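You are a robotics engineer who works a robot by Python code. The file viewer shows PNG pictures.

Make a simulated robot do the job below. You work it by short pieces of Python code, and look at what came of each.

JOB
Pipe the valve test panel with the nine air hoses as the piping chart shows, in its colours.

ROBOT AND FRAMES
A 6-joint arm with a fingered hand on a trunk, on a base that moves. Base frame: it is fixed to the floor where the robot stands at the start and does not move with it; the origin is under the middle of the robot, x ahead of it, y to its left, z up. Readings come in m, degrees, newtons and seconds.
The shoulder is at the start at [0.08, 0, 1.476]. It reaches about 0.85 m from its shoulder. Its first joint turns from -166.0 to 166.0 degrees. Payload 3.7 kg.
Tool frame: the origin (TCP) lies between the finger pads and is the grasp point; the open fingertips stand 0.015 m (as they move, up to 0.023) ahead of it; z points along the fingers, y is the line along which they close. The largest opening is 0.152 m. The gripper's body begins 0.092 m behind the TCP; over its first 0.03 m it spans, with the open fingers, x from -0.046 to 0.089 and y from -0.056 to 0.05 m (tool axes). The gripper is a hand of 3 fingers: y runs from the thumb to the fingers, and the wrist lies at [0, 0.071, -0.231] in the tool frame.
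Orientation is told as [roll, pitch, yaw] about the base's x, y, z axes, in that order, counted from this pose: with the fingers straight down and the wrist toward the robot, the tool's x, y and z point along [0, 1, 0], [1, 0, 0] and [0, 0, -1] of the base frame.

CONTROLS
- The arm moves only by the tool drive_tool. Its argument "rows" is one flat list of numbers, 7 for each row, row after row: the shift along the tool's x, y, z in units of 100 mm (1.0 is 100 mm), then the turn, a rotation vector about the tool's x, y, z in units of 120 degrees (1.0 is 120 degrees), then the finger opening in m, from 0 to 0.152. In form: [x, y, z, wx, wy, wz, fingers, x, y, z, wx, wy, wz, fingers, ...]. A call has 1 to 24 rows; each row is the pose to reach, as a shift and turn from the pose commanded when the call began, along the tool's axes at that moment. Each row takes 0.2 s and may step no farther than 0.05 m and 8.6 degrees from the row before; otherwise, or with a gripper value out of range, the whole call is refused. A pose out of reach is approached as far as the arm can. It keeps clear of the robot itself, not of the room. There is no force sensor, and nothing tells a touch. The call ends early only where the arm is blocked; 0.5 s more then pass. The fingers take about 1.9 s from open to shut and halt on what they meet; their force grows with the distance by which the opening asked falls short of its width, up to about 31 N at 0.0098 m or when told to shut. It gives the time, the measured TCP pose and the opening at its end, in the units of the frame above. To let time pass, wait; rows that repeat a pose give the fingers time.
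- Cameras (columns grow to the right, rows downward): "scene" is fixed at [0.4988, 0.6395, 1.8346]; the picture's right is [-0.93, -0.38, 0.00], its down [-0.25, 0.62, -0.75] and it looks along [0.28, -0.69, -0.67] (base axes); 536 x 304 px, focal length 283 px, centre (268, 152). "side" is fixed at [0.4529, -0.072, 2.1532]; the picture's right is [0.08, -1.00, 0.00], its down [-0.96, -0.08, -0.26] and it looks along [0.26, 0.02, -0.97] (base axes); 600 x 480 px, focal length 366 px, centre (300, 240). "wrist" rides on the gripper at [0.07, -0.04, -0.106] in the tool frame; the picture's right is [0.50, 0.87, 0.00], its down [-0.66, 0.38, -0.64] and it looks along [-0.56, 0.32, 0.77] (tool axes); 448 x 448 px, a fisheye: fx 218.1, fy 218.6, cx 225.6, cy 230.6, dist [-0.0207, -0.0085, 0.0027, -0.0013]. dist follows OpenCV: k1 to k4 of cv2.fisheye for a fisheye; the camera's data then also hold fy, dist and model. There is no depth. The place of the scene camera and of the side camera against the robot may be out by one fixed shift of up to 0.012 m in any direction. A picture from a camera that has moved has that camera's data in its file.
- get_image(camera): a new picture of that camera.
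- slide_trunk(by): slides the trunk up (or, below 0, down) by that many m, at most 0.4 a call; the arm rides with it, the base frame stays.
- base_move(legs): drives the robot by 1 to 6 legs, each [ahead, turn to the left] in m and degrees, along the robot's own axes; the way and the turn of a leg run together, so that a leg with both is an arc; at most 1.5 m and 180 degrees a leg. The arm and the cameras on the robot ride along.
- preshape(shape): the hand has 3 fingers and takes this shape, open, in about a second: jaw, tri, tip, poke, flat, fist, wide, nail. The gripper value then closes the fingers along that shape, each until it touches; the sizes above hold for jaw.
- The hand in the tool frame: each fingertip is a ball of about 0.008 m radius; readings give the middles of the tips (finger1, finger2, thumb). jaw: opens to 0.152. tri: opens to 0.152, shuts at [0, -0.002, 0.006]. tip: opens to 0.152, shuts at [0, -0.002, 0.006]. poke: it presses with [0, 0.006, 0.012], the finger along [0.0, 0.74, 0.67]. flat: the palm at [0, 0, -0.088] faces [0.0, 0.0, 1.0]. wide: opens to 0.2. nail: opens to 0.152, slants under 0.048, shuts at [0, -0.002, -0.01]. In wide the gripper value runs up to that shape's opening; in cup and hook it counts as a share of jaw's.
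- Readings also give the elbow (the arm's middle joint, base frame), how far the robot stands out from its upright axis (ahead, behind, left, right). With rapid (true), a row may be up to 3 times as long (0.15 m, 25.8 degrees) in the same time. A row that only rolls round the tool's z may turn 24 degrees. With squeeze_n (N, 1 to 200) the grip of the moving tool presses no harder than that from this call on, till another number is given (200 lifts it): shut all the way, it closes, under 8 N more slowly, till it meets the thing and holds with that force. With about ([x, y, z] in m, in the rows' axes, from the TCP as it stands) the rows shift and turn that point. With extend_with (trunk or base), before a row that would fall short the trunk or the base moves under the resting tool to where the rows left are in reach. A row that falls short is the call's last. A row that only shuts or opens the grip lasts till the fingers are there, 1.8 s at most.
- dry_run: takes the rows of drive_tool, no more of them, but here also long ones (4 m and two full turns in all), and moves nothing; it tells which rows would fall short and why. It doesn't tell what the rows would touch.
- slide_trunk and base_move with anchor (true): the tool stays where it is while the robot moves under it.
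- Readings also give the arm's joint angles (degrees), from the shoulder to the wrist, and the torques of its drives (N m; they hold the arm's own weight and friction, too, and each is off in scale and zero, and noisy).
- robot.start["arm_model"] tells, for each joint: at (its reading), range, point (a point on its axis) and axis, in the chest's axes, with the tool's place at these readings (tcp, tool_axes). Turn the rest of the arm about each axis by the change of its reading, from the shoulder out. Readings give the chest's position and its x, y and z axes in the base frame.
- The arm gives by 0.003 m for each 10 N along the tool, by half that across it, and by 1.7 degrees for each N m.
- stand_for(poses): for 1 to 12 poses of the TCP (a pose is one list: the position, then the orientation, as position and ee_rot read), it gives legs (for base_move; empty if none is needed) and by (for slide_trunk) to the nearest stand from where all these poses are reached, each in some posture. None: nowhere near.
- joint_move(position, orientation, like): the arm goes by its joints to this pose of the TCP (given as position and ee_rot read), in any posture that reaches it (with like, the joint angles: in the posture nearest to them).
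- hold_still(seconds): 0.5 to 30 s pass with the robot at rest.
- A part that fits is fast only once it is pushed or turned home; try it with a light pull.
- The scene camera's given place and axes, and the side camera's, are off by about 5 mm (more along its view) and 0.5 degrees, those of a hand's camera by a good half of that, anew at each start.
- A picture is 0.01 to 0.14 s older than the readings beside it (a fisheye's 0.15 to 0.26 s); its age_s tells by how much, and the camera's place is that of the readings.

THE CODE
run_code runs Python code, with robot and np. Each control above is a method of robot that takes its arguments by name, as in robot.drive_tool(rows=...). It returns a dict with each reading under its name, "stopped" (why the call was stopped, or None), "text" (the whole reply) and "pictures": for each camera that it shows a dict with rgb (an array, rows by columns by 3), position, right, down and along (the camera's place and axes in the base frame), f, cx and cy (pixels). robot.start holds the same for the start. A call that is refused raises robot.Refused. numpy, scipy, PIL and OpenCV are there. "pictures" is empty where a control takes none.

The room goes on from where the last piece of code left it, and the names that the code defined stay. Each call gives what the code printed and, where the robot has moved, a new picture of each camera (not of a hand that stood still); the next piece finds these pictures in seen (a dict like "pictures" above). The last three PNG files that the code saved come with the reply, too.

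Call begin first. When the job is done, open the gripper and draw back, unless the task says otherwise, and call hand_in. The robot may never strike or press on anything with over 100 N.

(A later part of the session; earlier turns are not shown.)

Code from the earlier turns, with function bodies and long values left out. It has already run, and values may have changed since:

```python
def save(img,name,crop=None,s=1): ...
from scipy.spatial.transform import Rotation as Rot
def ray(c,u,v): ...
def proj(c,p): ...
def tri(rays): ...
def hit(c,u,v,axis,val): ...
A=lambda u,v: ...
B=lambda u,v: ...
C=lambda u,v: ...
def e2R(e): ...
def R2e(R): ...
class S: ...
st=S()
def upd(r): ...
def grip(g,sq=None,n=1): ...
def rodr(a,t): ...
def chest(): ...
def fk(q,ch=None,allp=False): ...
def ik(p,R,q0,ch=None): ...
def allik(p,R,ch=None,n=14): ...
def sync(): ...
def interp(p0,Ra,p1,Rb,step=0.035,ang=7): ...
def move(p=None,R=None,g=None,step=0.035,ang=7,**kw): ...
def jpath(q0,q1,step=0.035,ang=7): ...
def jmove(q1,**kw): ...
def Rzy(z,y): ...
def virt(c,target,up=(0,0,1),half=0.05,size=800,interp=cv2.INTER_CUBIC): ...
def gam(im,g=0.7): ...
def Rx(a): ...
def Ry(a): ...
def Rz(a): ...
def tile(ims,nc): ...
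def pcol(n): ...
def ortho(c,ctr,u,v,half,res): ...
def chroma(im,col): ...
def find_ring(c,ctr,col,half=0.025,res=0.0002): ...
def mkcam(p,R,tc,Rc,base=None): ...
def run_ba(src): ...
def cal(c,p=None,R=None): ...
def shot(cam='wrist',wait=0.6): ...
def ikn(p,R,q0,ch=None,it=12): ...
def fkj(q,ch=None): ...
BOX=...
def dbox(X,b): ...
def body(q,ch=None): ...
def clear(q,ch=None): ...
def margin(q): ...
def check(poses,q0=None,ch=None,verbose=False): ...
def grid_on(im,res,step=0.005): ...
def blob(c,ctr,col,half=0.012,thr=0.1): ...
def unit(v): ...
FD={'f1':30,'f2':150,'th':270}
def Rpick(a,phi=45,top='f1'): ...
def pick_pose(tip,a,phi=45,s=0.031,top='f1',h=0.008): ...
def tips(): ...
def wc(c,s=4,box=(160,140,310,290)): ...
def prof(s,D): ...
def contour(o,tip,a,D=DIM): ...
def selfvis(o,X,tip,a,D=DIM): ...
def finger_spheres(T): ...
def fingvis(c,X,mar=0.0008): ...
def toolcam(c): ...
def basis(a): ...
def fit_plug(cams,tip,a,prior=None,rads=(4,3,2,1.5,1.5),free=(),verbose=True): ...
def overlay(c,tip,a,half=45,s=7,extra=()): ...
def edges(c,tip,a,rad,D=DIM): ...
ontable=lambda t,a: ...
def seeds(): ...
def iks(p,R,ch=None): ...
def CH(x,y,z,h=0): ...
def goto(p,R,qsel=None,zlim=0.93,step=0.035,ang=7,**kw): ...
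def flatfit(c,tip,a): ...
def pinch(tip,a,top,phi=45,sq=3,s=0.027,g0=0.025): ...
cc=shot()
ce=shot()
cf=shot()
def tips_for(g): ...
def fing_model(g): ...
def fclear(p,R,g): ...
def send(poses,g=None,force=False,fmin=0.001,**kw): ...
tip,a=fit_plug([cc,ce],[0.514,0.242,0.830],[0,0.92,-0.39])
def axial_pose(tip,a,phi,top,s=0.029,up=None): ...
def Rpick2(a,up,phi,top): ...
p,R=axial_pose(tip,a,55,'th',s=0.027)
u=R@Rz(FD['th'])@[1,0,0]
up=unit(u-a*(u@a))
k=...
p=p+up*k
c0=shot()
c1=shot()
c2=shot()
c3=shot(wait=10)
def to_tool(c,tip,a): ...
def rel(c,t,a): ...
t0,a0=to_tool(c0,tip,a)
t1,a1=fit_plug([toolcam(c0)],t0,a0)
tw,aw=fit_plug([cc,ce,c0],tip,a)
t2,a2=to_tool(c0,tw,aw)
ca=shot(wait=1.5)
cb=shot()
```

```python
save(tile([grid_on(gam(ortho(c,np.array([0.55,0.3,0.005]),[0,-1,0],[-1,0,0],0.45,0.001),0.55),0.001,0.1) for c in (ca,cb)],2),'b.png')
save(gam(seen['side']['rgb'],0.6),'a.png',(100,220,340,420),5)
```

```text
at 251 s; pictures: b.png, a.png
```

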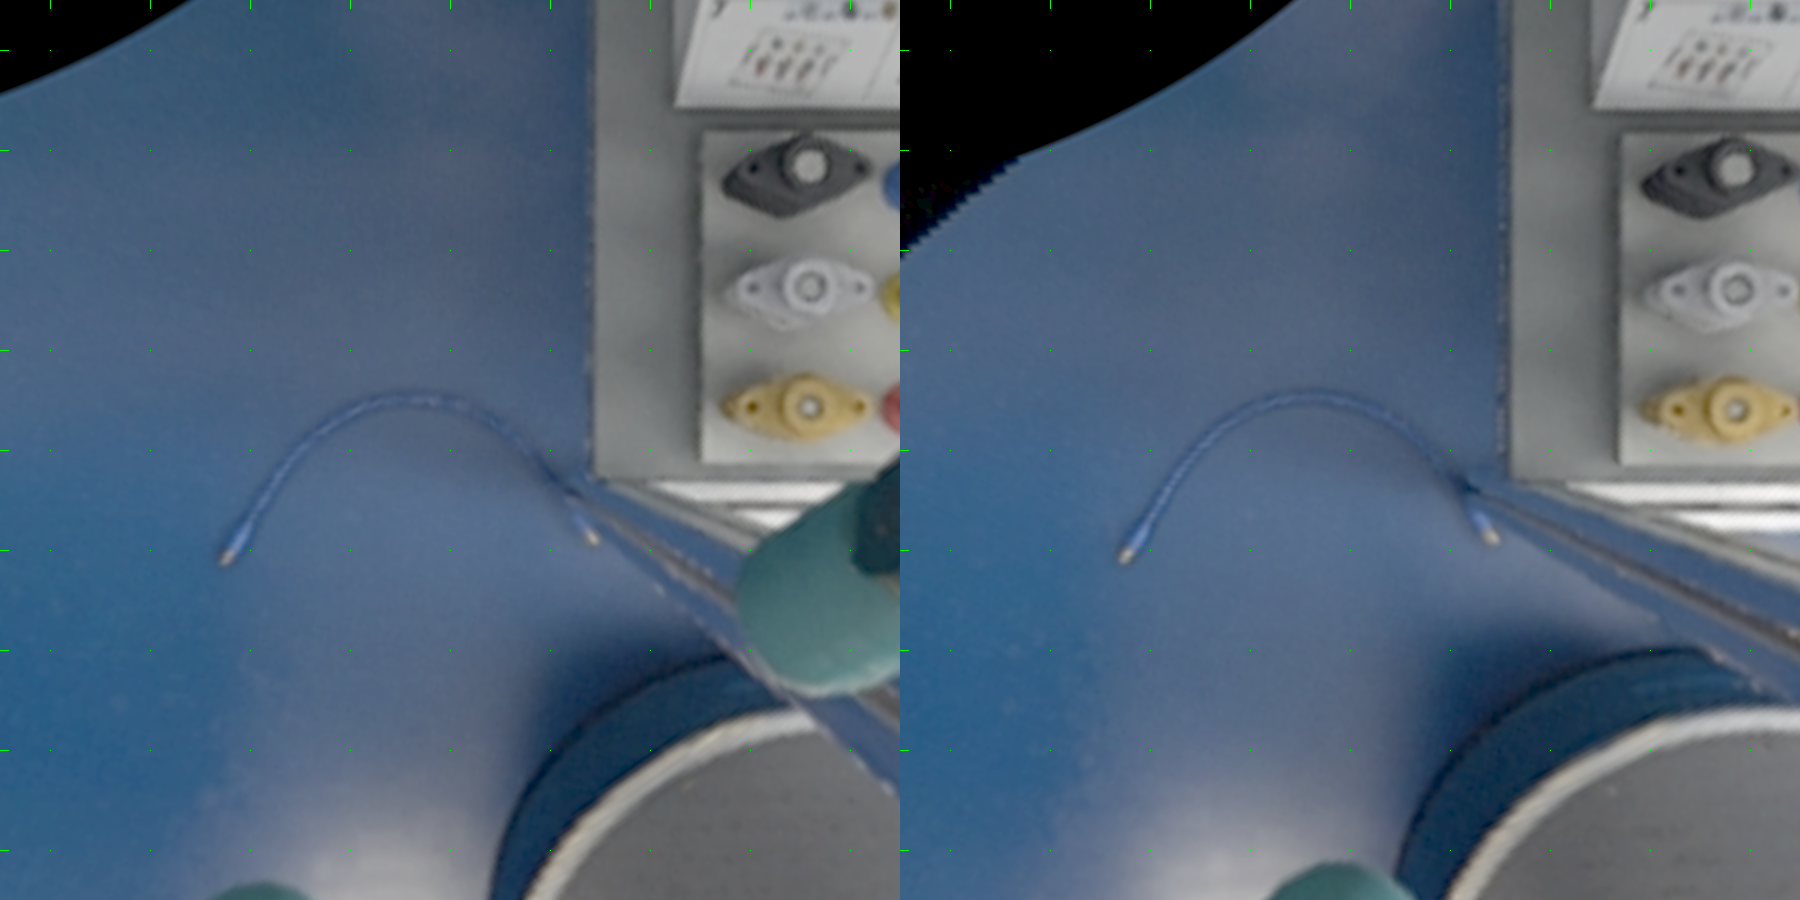

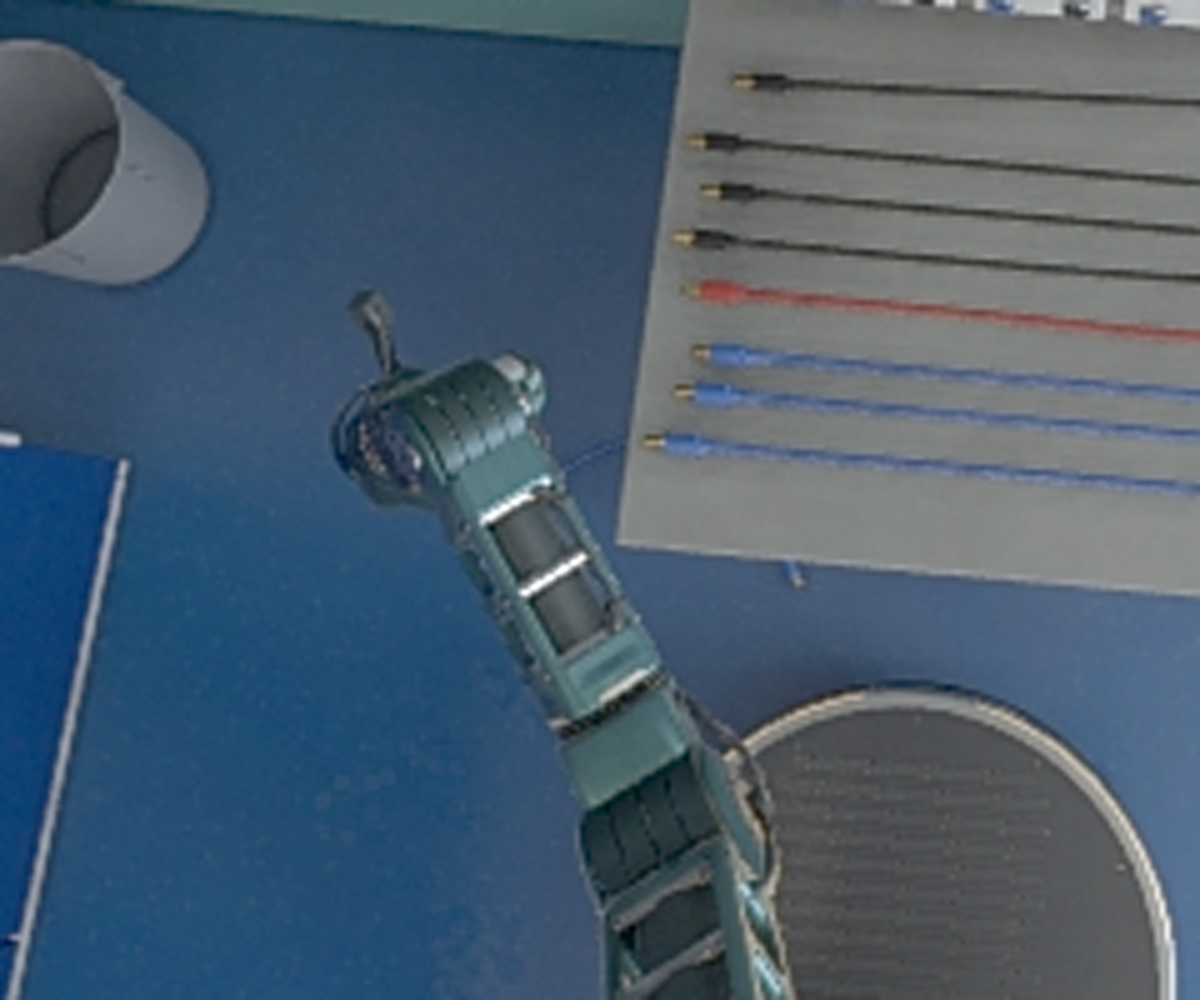

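```python
S_=seen['side']
for n,(u,v) in dict(cab=(125,312),cab2=(104,408),cab3=(91,479),cabL=(0,292),bin=(125,270)).items(): print(n,hit(S_,u,v,2,0.0),hit(S_,u,v,2,0.9))
save(grid_on(gam(ortho(cf,np.array([0.2,0.8,0.0]),[0,-1,0],[-1,0,0],1.0,0.002),0.55),0.002,0.1),'b.png')
aF=unit([-0.84,0.54,0]);tipF=np.array([0.437,0.528,0.0066])
for ch in (CH(0.08,0.15,0.66,44),CH(0.08,0.15,0.70,44),CH(0.05,0.15,0.66,44),CH(0.1,0.2,0.70,40)):
  for sg in (1,-1):
    x=aF*sg;R=np.stack([x,np.cross([0,0,-1.],x),[0,0,-1.]],1)
    print(ch[0],sg,[(s.round(0).astype(int).tolist(),fk(s,ch,True)[2][2].round(2)) for s in iks(tipF-aF*0.025,R,ch)])
```

```text
cab [0.52   0.9488 0.    ] [0.4919 0.5221 0.9   ]
cab2 [0.0061 0.9561 0.    ] [0.1929 0.5264 0.9   ]
cab3 [-0.333   0.9479  0.    ] [-0.0045  0.5216  0.9   ]
cabL [0.573 1.703 0.   ] [0.5228 0.9611 0.9   ]
bin [0.7626 0.9998 0.    ] [0.6332 0.5518 0.9   ]
[0.08 0.15 0.66] 1 []
[0.08 0.15 0.66] -1 [([3, 17, 0, 56, 17, -36, 154], array([0.24, 0.3 , 0.34]))]
[0.08 0.15 0.7 ] 1 []
[0.08 0.15 0.7 ] -1 [([3, 24, 0, 35, 28, -22, 142], array([0.27, 0.32, 0.4 ])), ([3, 24, 0, 35, -152, 22, -38], array([0.27, 0.32, 0.4 ]))]
[0.05 0.15 0.66] 1 []
[0.05 0.15 0.66] -1 [([5, 23, 0, 47, 22, -33, 147], array([0.24, 0.31, 0.36])), ([5, 23, 0, 47, -158, 33, -33], array([0.24, 0.31, 0.36]))]
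[0.1 0.2 0.7] 1 []
[0.1 0.2 0.7] -1 [([2, 11, 0, 55, 24, -31, 144], array([0.24, 0.31, 0.37])), ([2, 12, 0, 55, -156, 31, -36], array([0.24, 0.31, 0.37]))]
at 251 s; pictures: b.png
```

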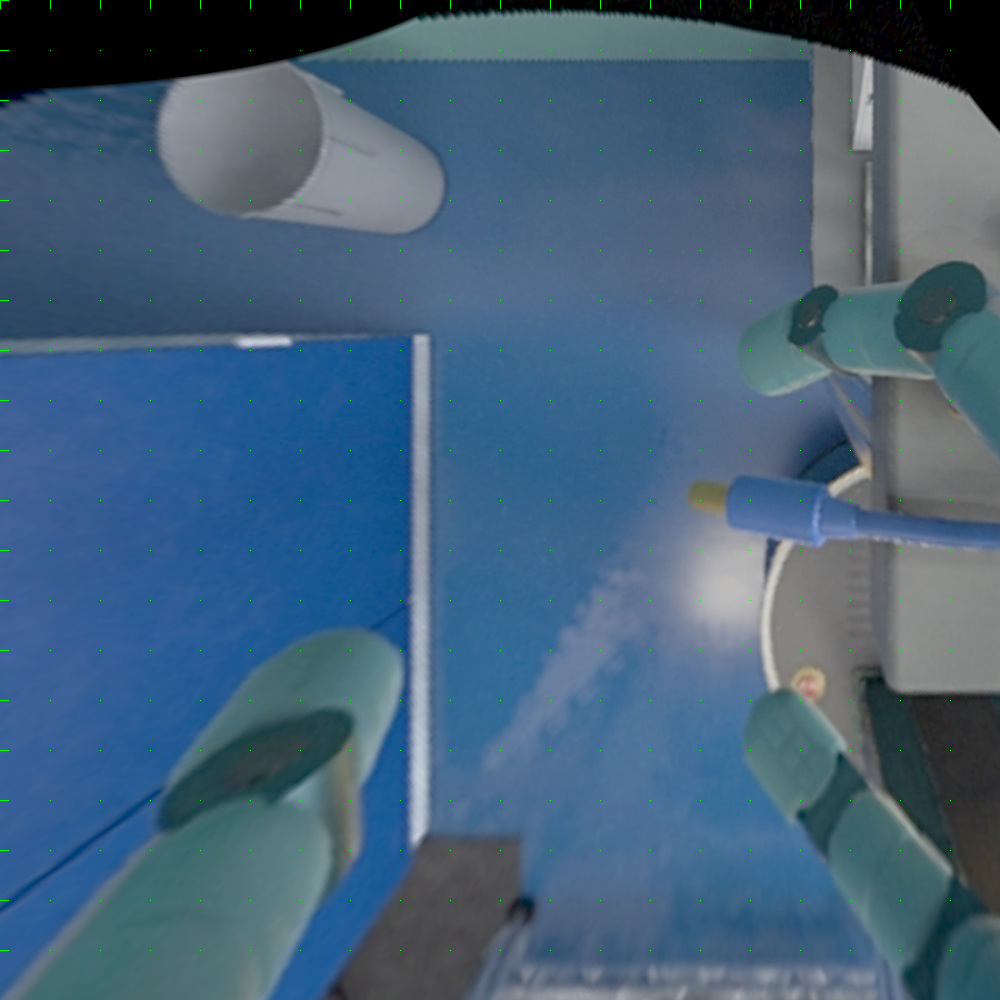

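```python
BOX['floor']=([-3,-3,-1],[3,3,0.0]);BOX['cab']=([-0.6,0.93,0],[0.54,1.6,2.0])
def base(legs):
    upd(robot.base_move(legs=legs));sync();print('base',st.r['robot x, y, heading'],'p',st.p,st.r['stands out'])
def trunk(by,**kw):
    upd(robot.slide_trunk(by=by,**kw));sync();print('trunk',st.r['chest position'],'p',st.p)
move([0.50,0.30,0.95])
base([[0,97],[0.17,0],[0,-55]])
x=-aF;RF=np.stack([x,np.cross([0,0,-1.],x),[0,0,-1.]],1)
goto([0.45,0.52,0.86],RF,qsel=np.array([3,17,0,76,17,-56,150]),zlim=0.8)
trunk(-0.35)
c=shot();save(grid_on(gam(ortho(c,np.array([0.5,0.4,0.0066]),[0,-1,0],[-1,0,0],0.3,0.0006),0.55),0.0006,0.05),'b.png')
```

```text
t 252.3 p [0.4994 0.2988 0.9509] dp(mm) [-0.6 -1.2  0.9] da [ 0.2 -0.1 -0.1] q [-37.9  22.9   0.   99.8  27.4 -98.3 138. ] w 0.0714
base [0.0826, 0.1652, 42.0] p [0.174  0.6559 0.9505] [0.494, 0.268, 0.384, 0.304]
t 263.5 p [0.4495 0.5207 0.8596] dp(mm) [-0.5  0.7 -0.4] da [-0.2  0.1 -0.1] q [  0.7  11.8   0.   95.1  10.8 -68.4 163.9] w 0.0714
trunk [0.0796, 0.167, 1.0252] p [0.4491 0.5218 0.5109]
at 269 s; pictures: scene, wrist, side, b.png
```

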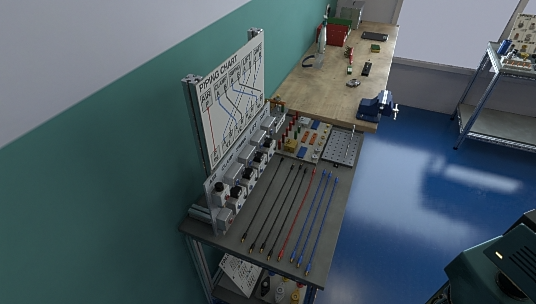

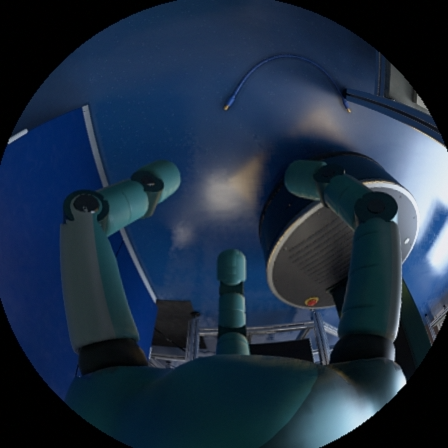

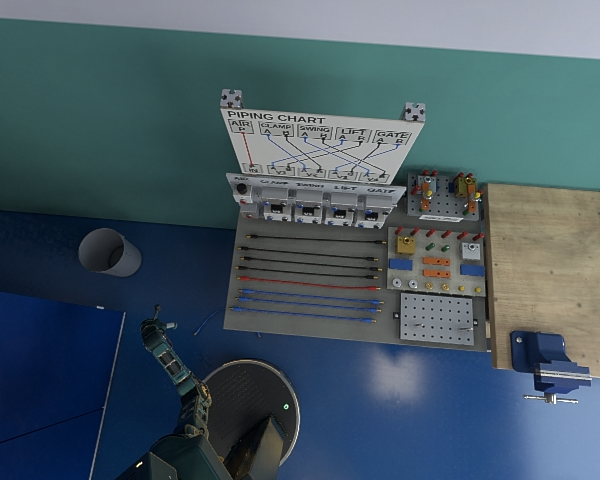

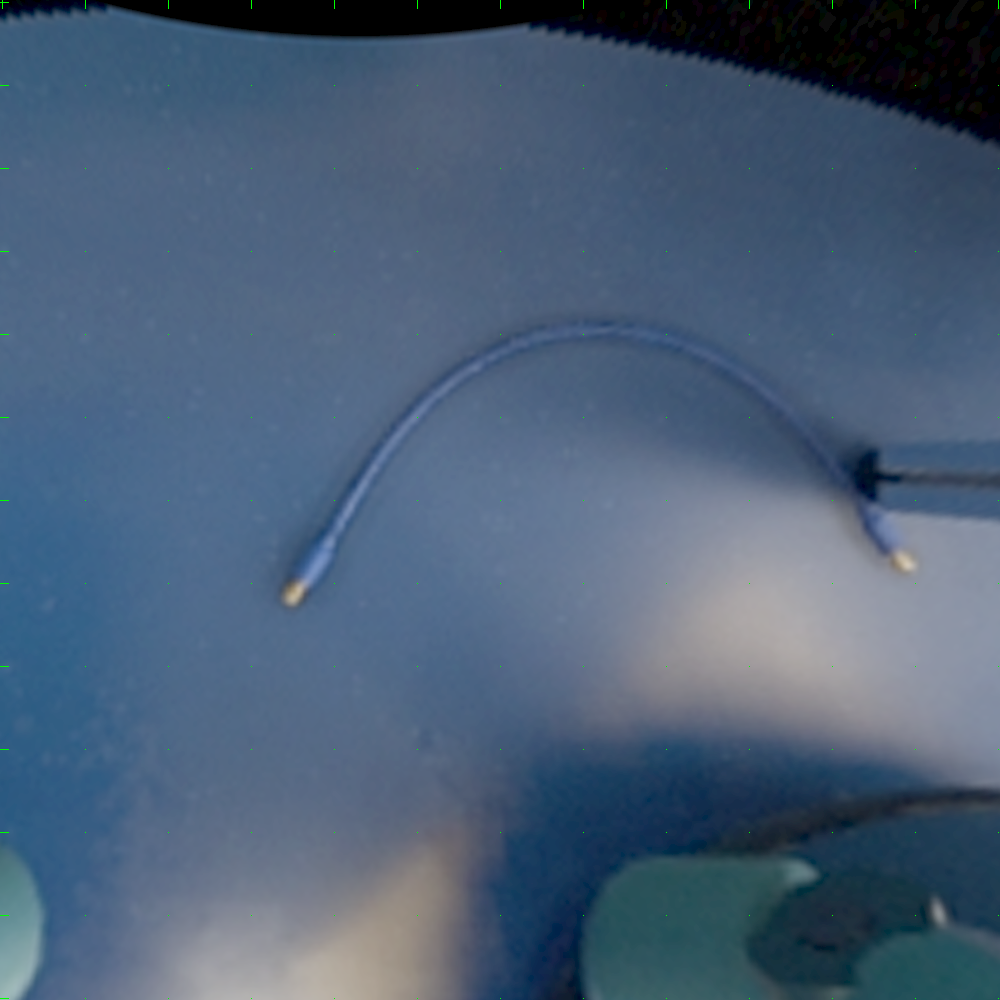

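```python
trunk(-0.345)
upd(robot.preshape(shape='nail'));grip(0.06,n=3)
move([0.455,0.515,0.08]);ca=shot()
move([0.455,0.515,0.04]);cb=shot()
tipF,aF=fit_plug([ca,cb],[0.438,0.527,0.0066],[-0.84,0.54,0],rads=(6,4,3,2,1.5))
save(tile([overlay(x,tipF,aF) for x in (ca,cb)],2),'a.png')
```

```text
trunk [0.0803, 0.166, 0.6818] p [0.4495 0.5212 0.1662]
t 278.0 p [0.4556 0.5161 0.0789] dp(mm) [ 0.6  1.1 -1.1] da [-0.   0.1 -0. ] q [  1.9  12.    0.   76.   14.  -50.3 157.7] w 0.0599
t 279.5 p [0.4544 0.5152 0.0395] dp(mm) [-0.6  0.2 -0.5] da [-0.1  0.1 -0. ] q [  1.8  13.9   0.   64.2  16.6 -40.7 154. ] w 0.0599
fit tip [0.4449 0.5248 0.013 ] a [-0.8509  0.5088 -0.1307] n 178 rms 0.57 {}
at 280 s; pictures: scene, wrist, side, a.png
```

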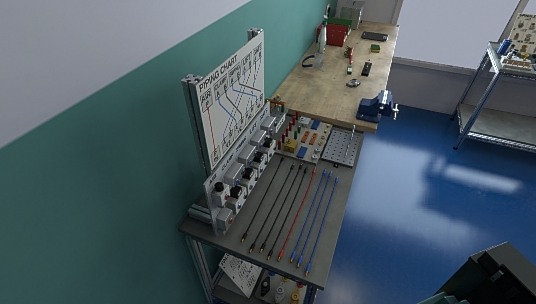

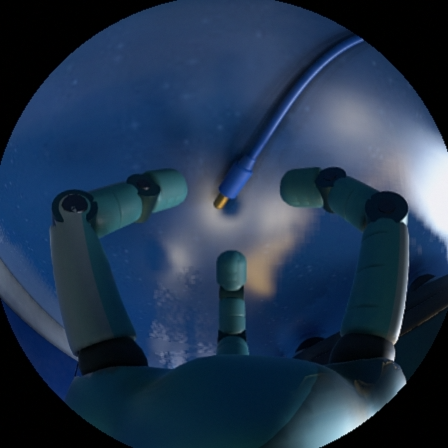

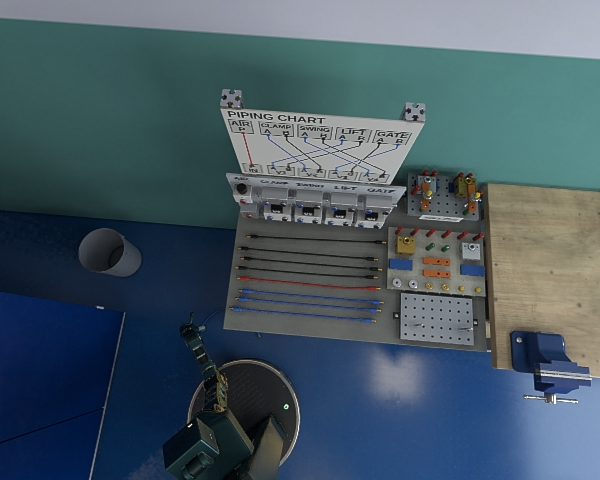

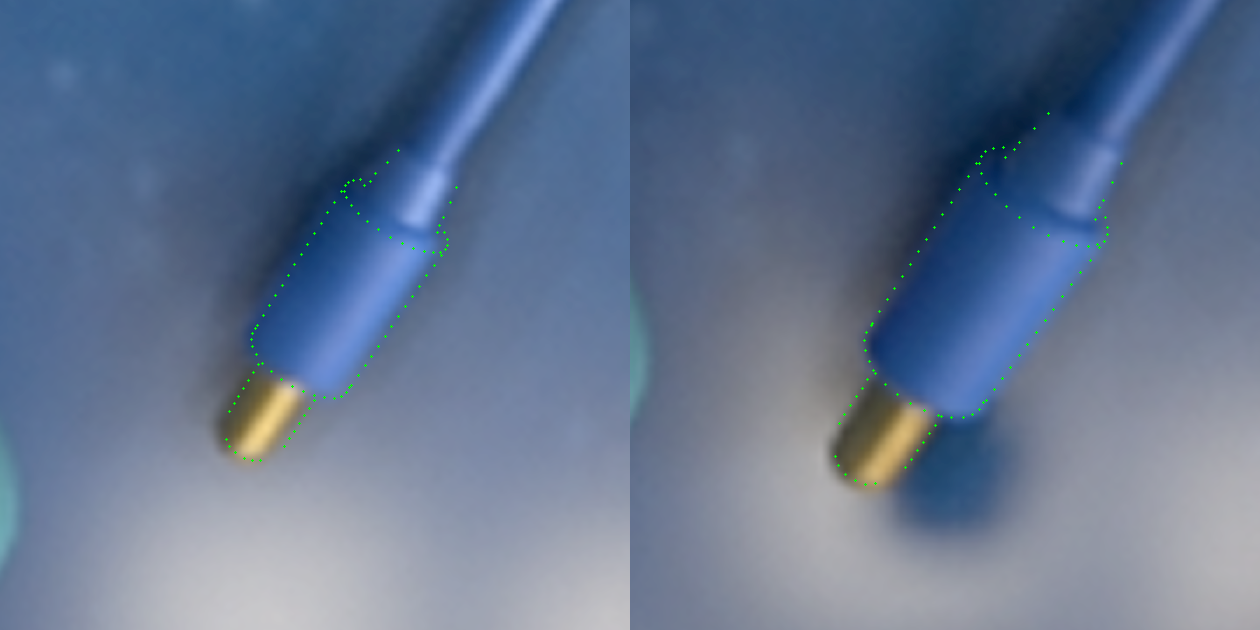

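```python
fl=lambda z:(lambda t,a:[(t[2]-z)/3e-5,a[2]/0.001])
fit_plug([ca],[0.440,0.527,0.0066],[-0.86,0.5,0],prior=fl(0.0063))
tipF,aF=fit_plug([cb],[0.440,0.527,0.0066],[-0.86,0.5,0],prior=fl(0.0063))
x=-unit([aF[0],aF[1],0]);RF=np.stack([x,np.cross([0,0,-1.],x),[0,0,-1.]],1)
pF=tipF-aF*0.025+RF[:,1]*0.003;pF[2]=0
grip(0.03,n=4)
move(pF+[0,0,0.015],RF,force=True)
for z in (0.008,0.005,0.003,0.001,-0.001,-0.003,-0.005):
    r=move(pF+[0,0,z],force=True,quiet=True);dz=(st.p-st.cp)[2];print(z,round(dz*1000,1),r['joint torques'],tips())
    if dz>0.002: break
c0=shot();save(gam(wc(c0,6,(170,150,300,280))),'a.png')
```

```text
fit tip [0.441  0.5262 0.0063] a [-0.8387  0.5446 -0.0002] n 90 rms 0.5 {}
fit tip [0.4394 0.5257 0.0063] a [-0.8316  0.5554 -0.0003] n 89 rms 0.47 {}
t 282.5 p [0.4574 0.5093 0.0141] dp(mm) [-1.1 -0.  -0.9] da [0.3 0.3 0. ] q [  3.1  15.8   0.   55.4  20.5 -34.2 149.8] w 0.031
0.008 -1.6 [2.59, 8.7, 1.47, 7.4, 0.43, 0.8, 0.12] [[19.9, 11.3, -9.3], [-20.1, 12.0, -9.5], [0.2, -23.4, -10.0]]
0.005 -0.6 [2.54, 8.62, 1.39, 7.46, 0.39, 0.81, 0.13] [[19.9, 11.3, -9.3], [-20.1, 12.0, -9.5], [0.2, -23.4, -10.0]]
0.003 -1.4 [2.3, 8.35, 1.51, 7.36, 0.4, 0.79, 0.15] [[19.9, 11.3, -9.3], [-20.1, 12.0, -9.5], [0.2, -23.4, -10.0]]
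0.001 -0.2 [2.83, 8.36, 1.45, 7.55, 0.44, 0.8, 0.12] [[19.9, 11.3, -9.3], [-20.1, 12.0, -9.5], [0.2, -23.4, -10.0]]
-0.001 -0.6 [2.5, 8.23, 1.41, 7.74, 0.25, 0.7, 0.2] [[19.9, 11.3, -9.3], [-20.1, 12.0, -9.5], [0.2, -23.4, -10.0]]
-0.003 0.5 [2.54, 7.93, 1.48, 6.68, 0.31, 0.86, 0.12] [[19.5, 11.7, -9.7], [-20.1, 12.0, -9.5], [0.4, -23.2, -10.2]]
-0.005 2.3 [2.54, 6.56, 1.53, 5.37, 0.29, 0.94, 0.08] [[20.6, 11.6, -10.7], [-20.1, 12.0, -9.5], [0.4, -23.2, -10.2]]
at 287 s; pictures: scene, wrist, side, a.png
```

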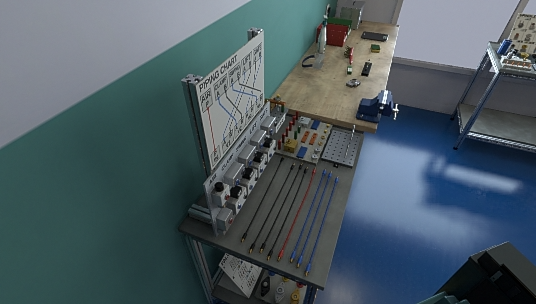

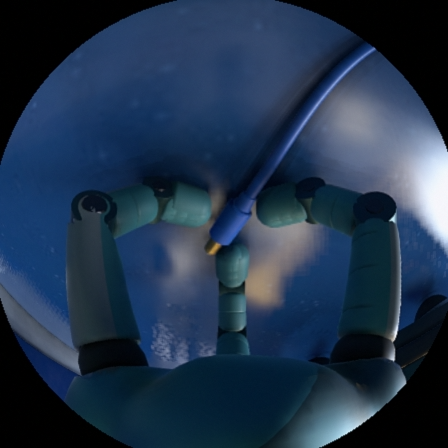

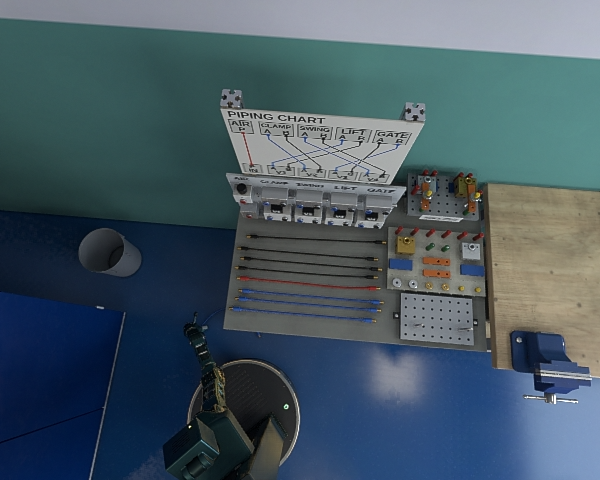

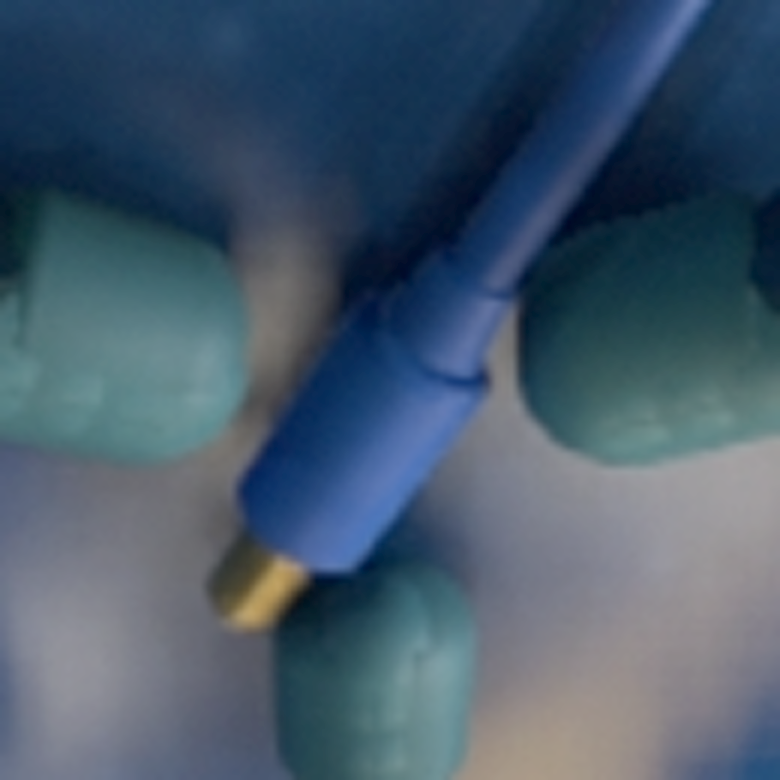

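```python
move(pF+[0,0,-0.004],force=True,quiet=True)
grip(0.0,sq=5);c1=shot();print(st.r['grip_width'],tips())
move(pF+[0,0,0.03],step=0.008,force=True);c2=shot();print(st.r['grip_width'],tips())
grip(0.0,sq=12,n=3);c3=shot(wait=8);print(st.r['grip_width'],tips())
save(tile([gam(wc(x,5,(170,150,300,280))) for x in (c1,c2,c3)],3),'a.png')
```

```text
0.0182 [[13.3, 7.2, -11.1], [-12.9, 8.5, -11.1], [0.1, -18.1, -10.3]]
t 290.4 p [0.459  0.5106 0.0289] dp(mm) [ 0.5  1.3 -1.1] da [0.2 0.2 0.2] q [  3.   14.3   0.   61.4  18.2 -38.3 152.5] w 0.017
0.0169 [[13.8, 8.4, -11.5], [-13.1, 7.9, -9.1], [-0.4, -18.0, -9.5]]
0.0157 [[12.7, 6.8, -11.3], [-12.9, 6.5, -11.6], [0.3, -16.6, -11.1]]
at 300 s; pictures: scene, wrist, side, a.png
```

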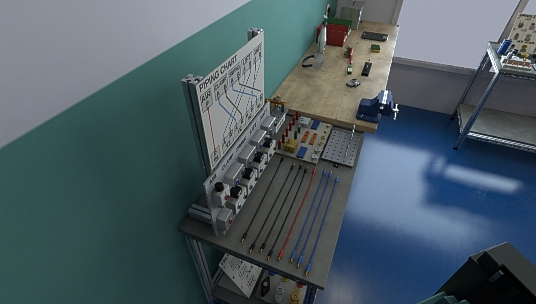

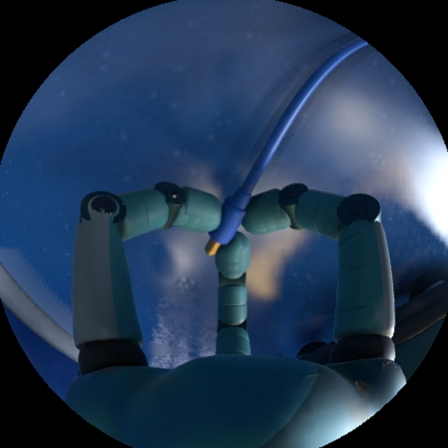

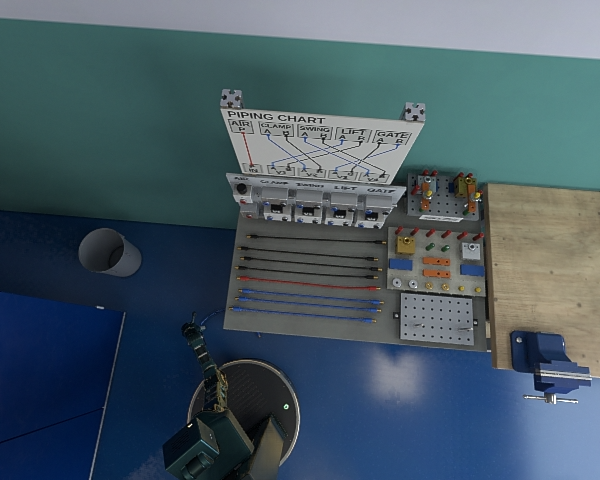

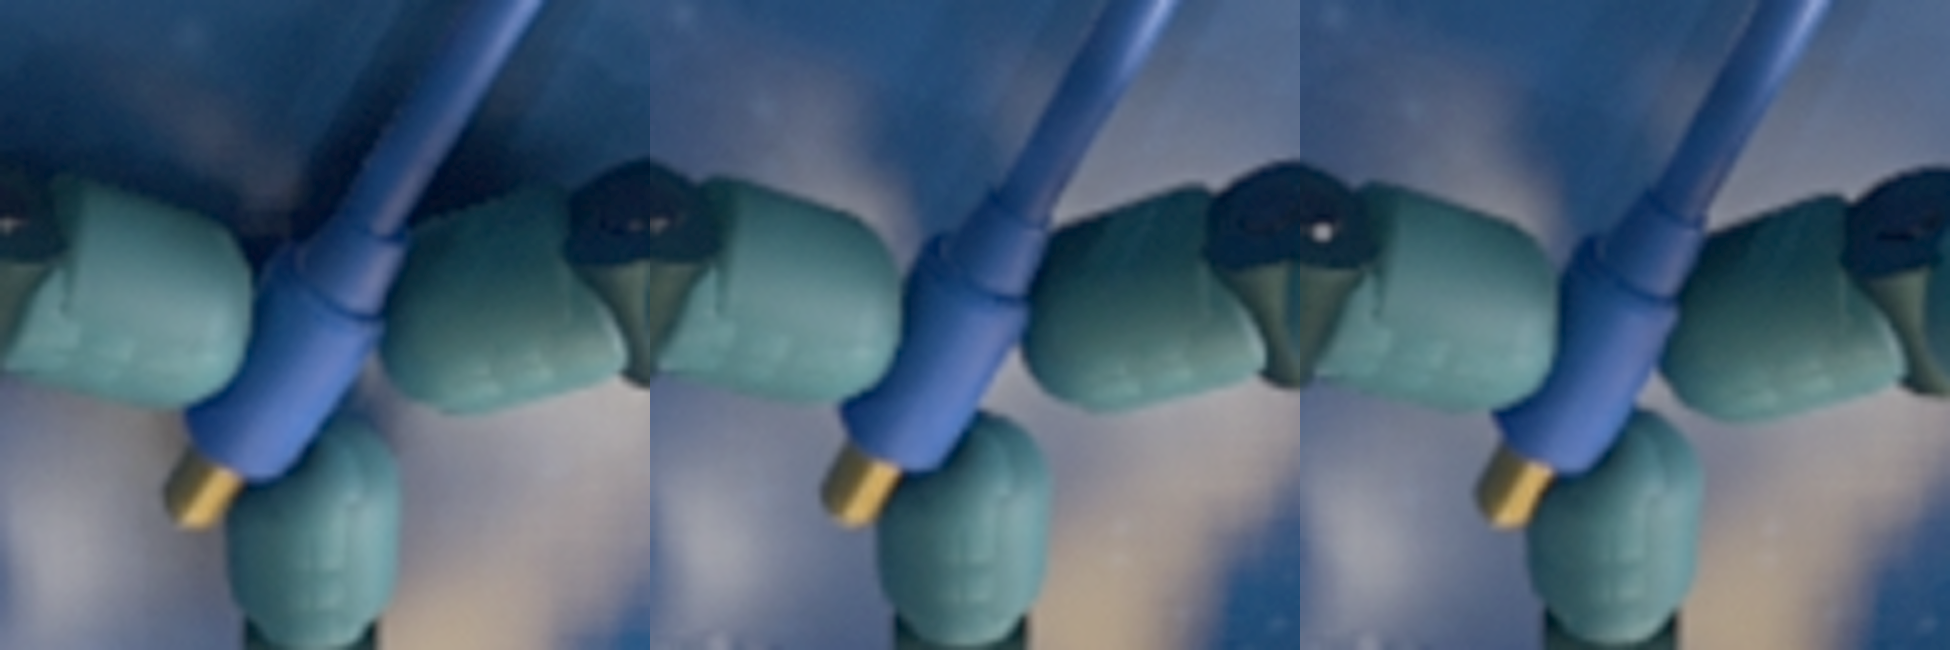

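```python
move(st.cp+[0,0.01,0.10],step=0.02)
trunk(0.38);c1=shot();print(st.r['grip_width'],tips())
trunk(0.39);c2=shot();print(st.r['grip_width'],tips(),st.r['trunk travel left (down, up)'])
save(tile([gam(x['rgb']) for x in (c1,c2)],2),'a.png',None,2)
```

```text
t 301.8 p [0.4586 0.52   0.1292] dp(mm) [ 0.1  0.7 -0.8] da [0.3 0.1 0.1] q [  1.9  12.1   0.   86.7  12.1 -60.4 161.8] w 0.0152
trunk [0.0791, 0.1673, 1.0579] p [0.4585 0.521  0.509 ]
0.0155 [[12.7, 6.8, -11.3], [-12.9, 6.5, -11.6], [0.3, -16.6, -11.1]]
trunk [0.0786, 0.167, 1.4476] p [0.4589 0.5205 0.8985]
0.0155 [[12.7, 6.8, -11.3], [-12.9, 6.5, -11.6], [0.3, -16.6, -11.1]] [-0.811, 0.029]
at 314 s; pictures: scene, wrist, side, a.png
```

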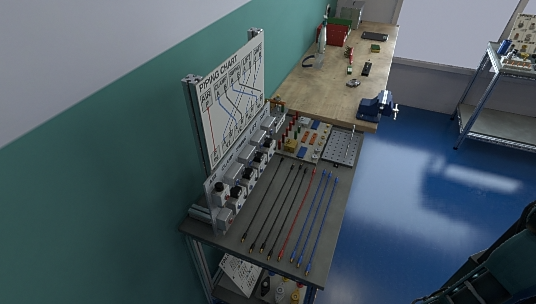

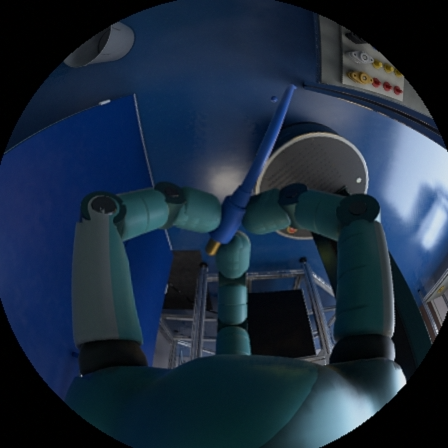

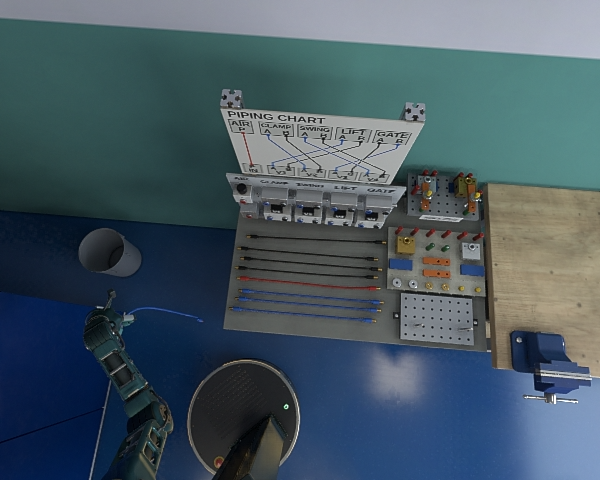

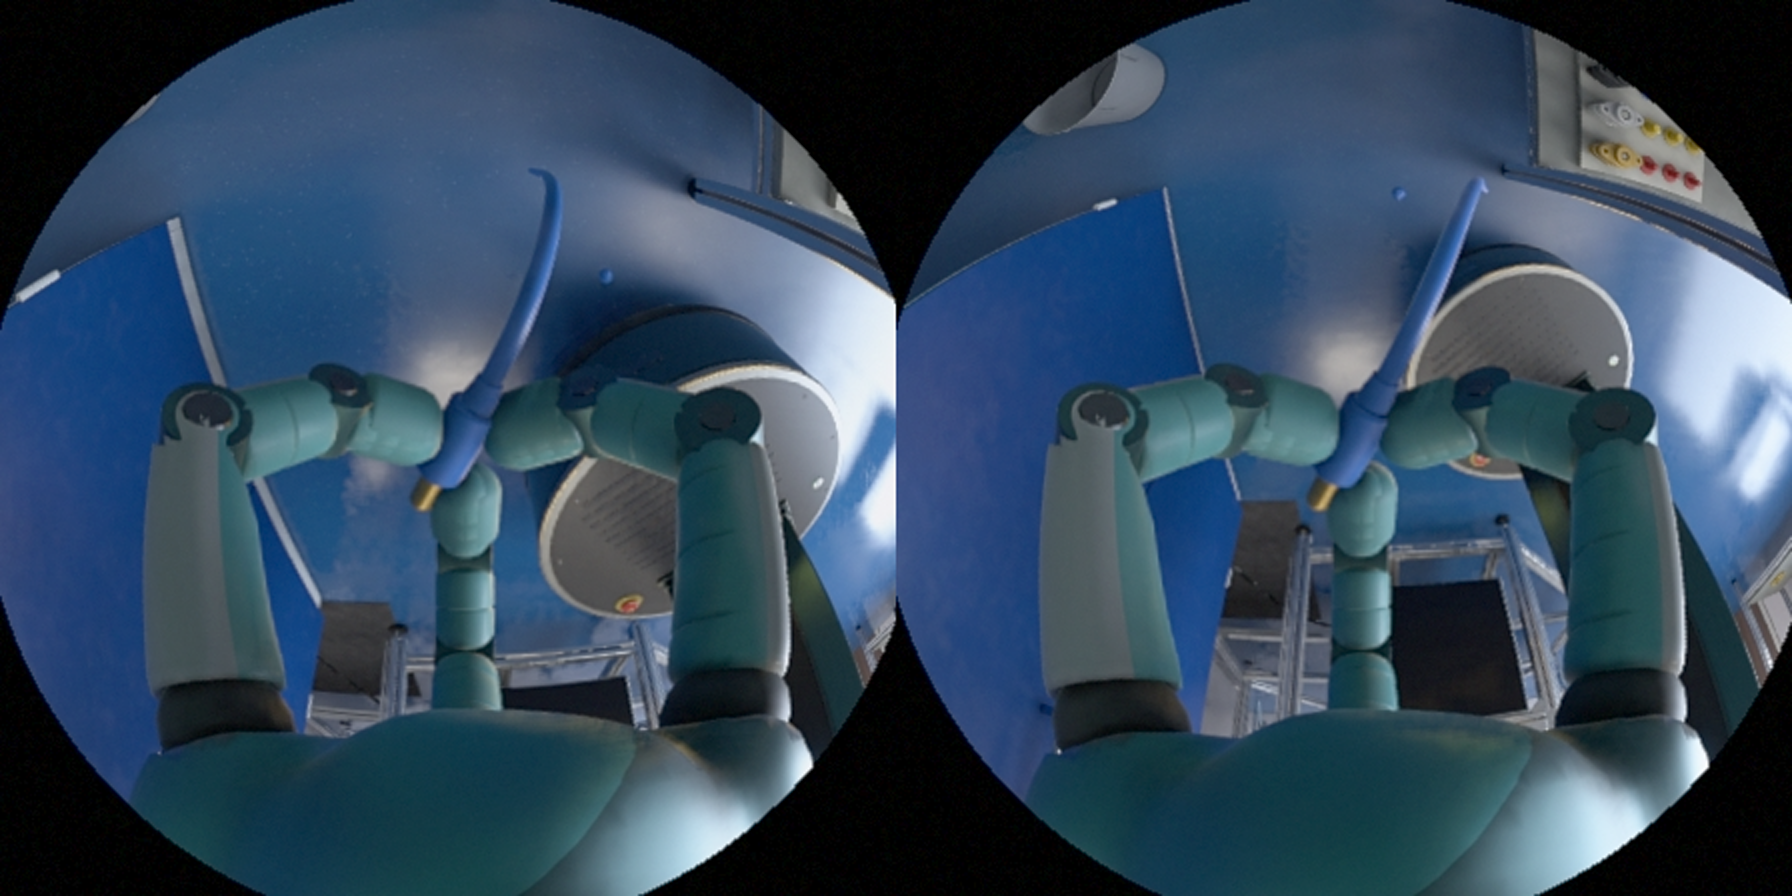

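```python
L=[]
for w in (3,5,8):
    c=shot(wait=w);L.append(gam(c['rgb'][40:200,200:360]))
s=shot('side',0)
save(tile(L,3),'a.png',None,3);save(gam(s['rgb']),'b.png',(90,270,240,360),8)
```

```text
at 334 s; pictures: scene, wrist, side, a.png, b.png
```

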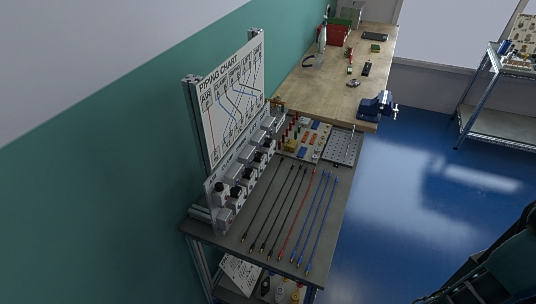

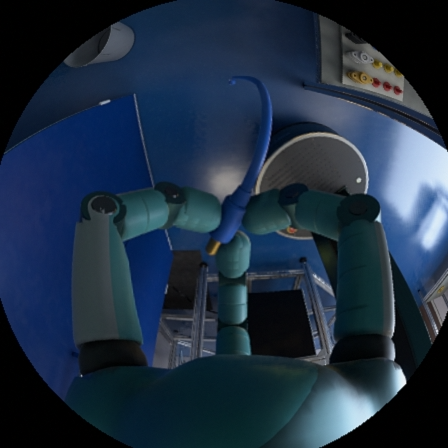

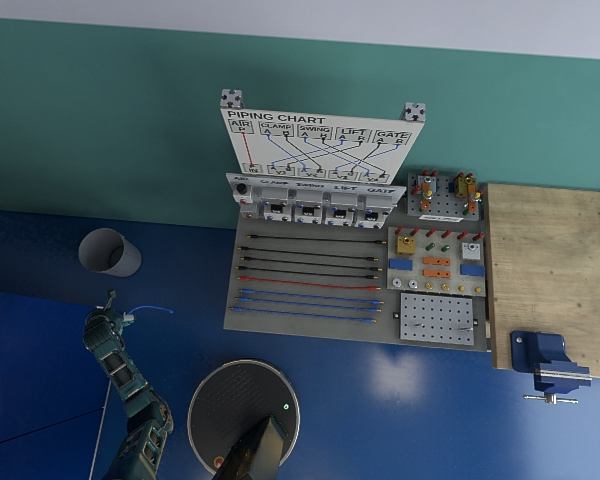

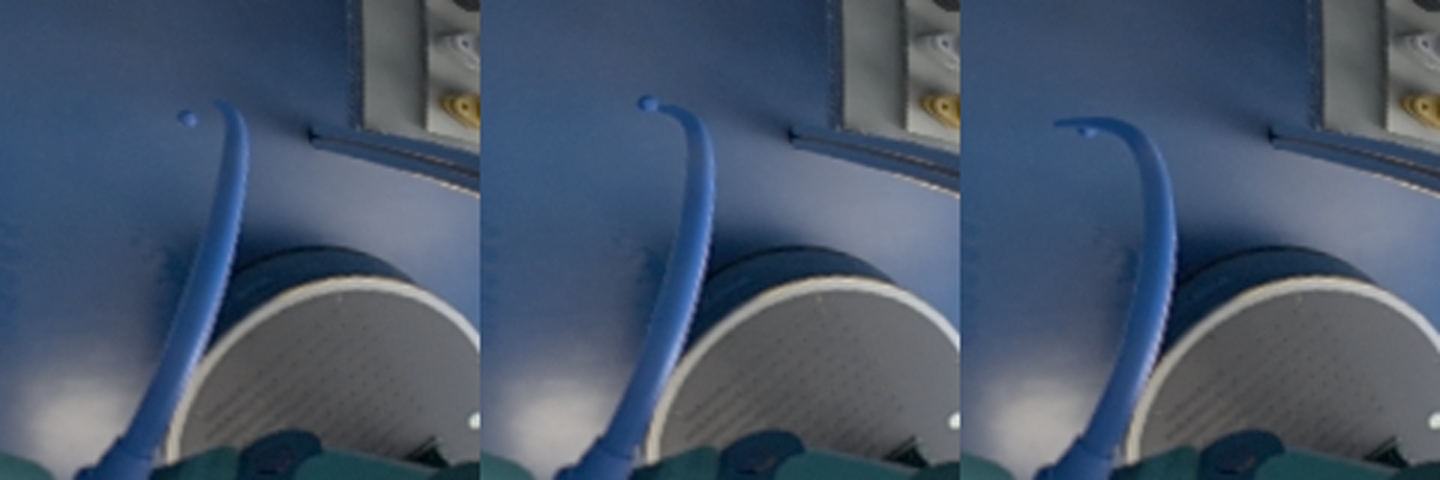

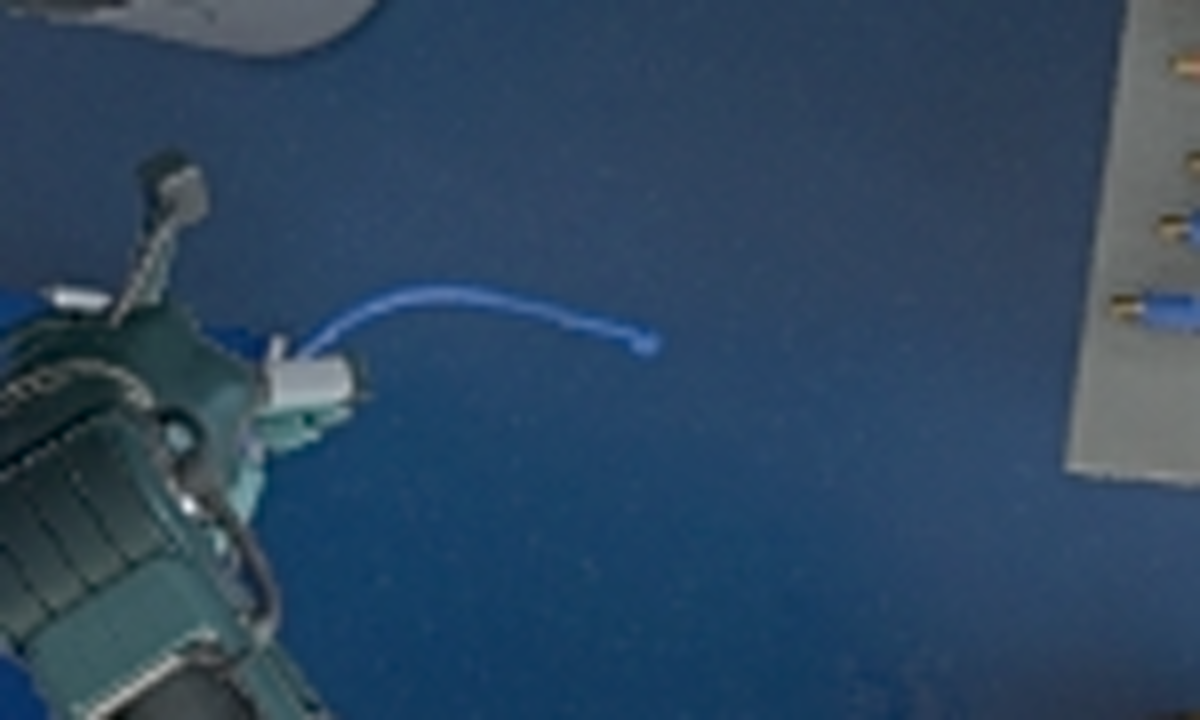

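```python
aN=-st.cR[:,0];ax=unit(np.cross(aN,[0,0,1]))
R1=Rot.from_rotvec(ax*np.radians(35)).as_matrix()@st.cR
p1=np.array([0.43,0.55,1.40])
print(check(interp(st.cp,st.cR,p1,R1)))
move(p1,R1,step=0.02)
print(st.r['grip_width'],tips())
base([[0,54],[-0.168,0],[0,-96]]);print(st.r['grip_width'],tips())
```

```text
{'ok': np.False_, 'margin': np.float64(-43.4), 'clear': (np.float64(0.294), 'table'), 'jstep': np.float64(7.2), 'q': array([  13.9,   65.6,    0. ,  102.5,   55.3, -122.4,  215.4])}
Traceback (most recent call last):
  File "code45", line 6, in <module>
    move(p1,R1,step=0.02)
    ~~~~^^^^^^^^^^^^^^^^^
  File "code5", line 27, in move
    return send(interp(st.cp,st.cR,p,R,step,ang),g,**kw)
  File "code33", line 20, in send
    if not force and (not ck['ok'] or fc[0]<min(fmin,f0-1e-4)): raise RuntimeError('not sent: '+str(ck)+str(fc))
                                                                ^^^^^^^^^^^^^^^^^^^^^^^^^^^^^^^^^^^^^^^^^^^^^^^^
RuntimeError: not sent: {'ok': np.False_, 'margin': np.float64(-43.4), 'clear': (np.float64(0.291), 'table'), 'jstep': np.float64(4.2), 'q': array([  13.9,   65.6,    0. ,  102.5,   55.3, -122.4,  215.4])}(0.2915421707641427, 'table')
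at 334 s; pictures: none, as the robot has not moved
```

```python
def Rnail(az,el=0,roll=0):
    """plug's nose (= -tool x) at azimuth az, elevation el; tool z down"""
    x=np.array([-1.,0,0]);R=np.stack([x,np.cross([0,0,-1.],x),[0,0,-1.]],1);return Rz(az)@Ry(-el)@Rx(roll)@R
ch=CH(0.1,0,1.47)
for p in ([0.54,-0.12,1.36],[0.53,0.0,1.2],[0.52,0.1,1.03],[0.51,0.21,0.87]):
    for az,el,ro in ((90,0,0),(110,0,0),(130,0,0),(110,0,25),(110,0,-25)):
        print(p,az,el,ro,[s.round(0).astype(int).tolist() for s in iks(np.array(p),Rnail(az,el,ro),ch)])
print(np.degrees(np.arctan2(aN[1],aN[0])))
```

```text
[0.54, -0.12, 1.36] 90 0 0 []
[0.54, -0.12, 1.36] 110 0 0 []
[0.54, -0.12, 1.36] 130 0 0 []
[0.54, -0.12, 1.36] 110 0 25 []
[0.54, -0.12, 1.36] 110 0 -25 []
[0.53, 0.0, 1.2] 90 0 0 []
[0.53, 0.0, 1.2] 110 0 0 []
[0.53, 0.0, 1.2] 130 0 0 []
[0.53, 0.0, 1.2] 110 0 25 []
[0.53, 0.0, 1.2] 110 0 -25 []
[0.52, 0.1, 1.03] 90 0 0 [[-20, 4, 0, 123, -13, -89, -164]]
[0.52, 0.1, 1.03] 110 0 0 []
[0.52, 0.1, 1.03] 130 0 0 [[-11, 4, 0, 122, 18, -90, 157]]
[0.52, 0.1, 1.03] 110 0 25 []
[0.52, 0.1, 1.03] 110 0 -25 []
[0.51, 0.21, 0.87] 90 0 0 [[-39, 6, 0, 84, -28, -60, -134]]
[0.51, 0.21, 0.87] 110 0 0 [[-35, 4, 0, 86, -12, -52, -161]]
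[0.51, 0.21, 0.87] 130 0 0 [[-31, 4, 0, 87, 8, -51, 168]]
[0.51, 0.21, 0.87] 110 0 25 [[-31, 23, 0, 61, -3, -69, -168]]
[0.51, 0.21, 0.87] 110 0 -25 [[-41, -9, 0, 89, -50, -25, -124], [-41, -9, 0, 89, 130, 25, 56]]
146.30069814268856
at 334 s; pictures: none, as the robot has not moved
```

```python
H=st.r['robot x, y, heading'][2];b0=np.array(st.r['robot x, y, heading'][:2]+[0]);b0[2]=0
W=lambda p:b0+Rz(H)@np.array(p,float)
way=[(W([0.50,0.03,0.93]),Rz(H)@Rnail(150)),(W([0.52,0.03,0.98]),Rz(H)@Ry(-10)@Rnail(200)),(W([0.55,0.03,1.02]),Rz(H)@Ry(-35)@Rnail(250)),(W([0.6,0.03,1.15]),Rz(H)@Ry(-65)@Rnail(270)),(W([0.62,0.03,1.37]),Rz(H)@Rx(-20)@Ry(-88)@Rnail(270))]
def path(way,step=0.025,ang=5):
    ps=[];p,R=st.cp,st.cR
    for p1,R1 in way: p1=np.array(p1,float);ps+=interp(p,R,p1,R1,step,ang);p,R=p1,R1
    return ps
for k in range(1,6): print(check(path(way[:k])))
send(path(way));print(st.r['grip_width'],tips())
```

```text
{'ok': np.True_, 'margin': np.float64(15.5), 'clear': (np.float64(0.286), 'table'), 'jstep': np.float64(5.5), 'q': array([  5.5,  15.7,   0. ,  88.9,  35.8, -86.1, 118.2])}
{'ok': np.False_, 'margin': np.float64(0.4), 'clear': (np.float64(0.286), 'table'), 'jstep': np.float64(5.5), 'q': array([   5.7,   24. ,    0. ,   87.1,   40.7, -114.6,   77.5])}
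{'ok': np.False_, 'margin': np.float64(-8.8), 'clear': (np.float64(0.286), 'table'), 'jstep': np.float64(5.5), 'q': array([   0. ,   20.5,    0. ,  100.9,   15.3, -123.7,   24.4])}
{'ok': np.False_, 'margin': np.float64(-8.8), 'clear': (np.float64(0.286), 'table'), 'jstep': np.float64(5.5), 'q': array([  -4. ,   19.2,    0. ,  119.8,   -2. , -114. ,    3.1])}
{'ok': np.False_, 'margin': np.float64(-8.8), 'clear': (np.float64(0.286), 'table'), 'jstep': np.float64(5.5), 'q': array([  -9.3,   36.6,    0. ,  131.9,  -23.3, -118.5,  -20.2])}
Traceback (most recent call last):
  File "code47", line 10, in <module>
    send(path(way));print(st.r['grip_width'],tips())
    ~~~~^^^^^^^^^^^
  File "code33", line 20, in send
    if not force and (not ck['ok'] or fc[0]<min(fmin,f0-1e-4)): raise RuntimeError('not sent: '+str(ck)+str(fc))
                                                                ^^^^^^^^^^^^^^^^^^^^^^^^^^^^^^^^^^^^^^^^^^^^^^^^
RuntimeError: not sent: {'ok': np.False_, 'margin': np.float64(-8.8), 'clear': (np.float64(0.286), 'table'), 'jstep': np.float64(5.5), 'q': array([  -9.3,   36.6,    0. ,  131.9,  -23.3, -118.5,  -20.2])}(0.2878951081358984, 'table')
at 334 s; pictures: none, as the robot has not moved
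```

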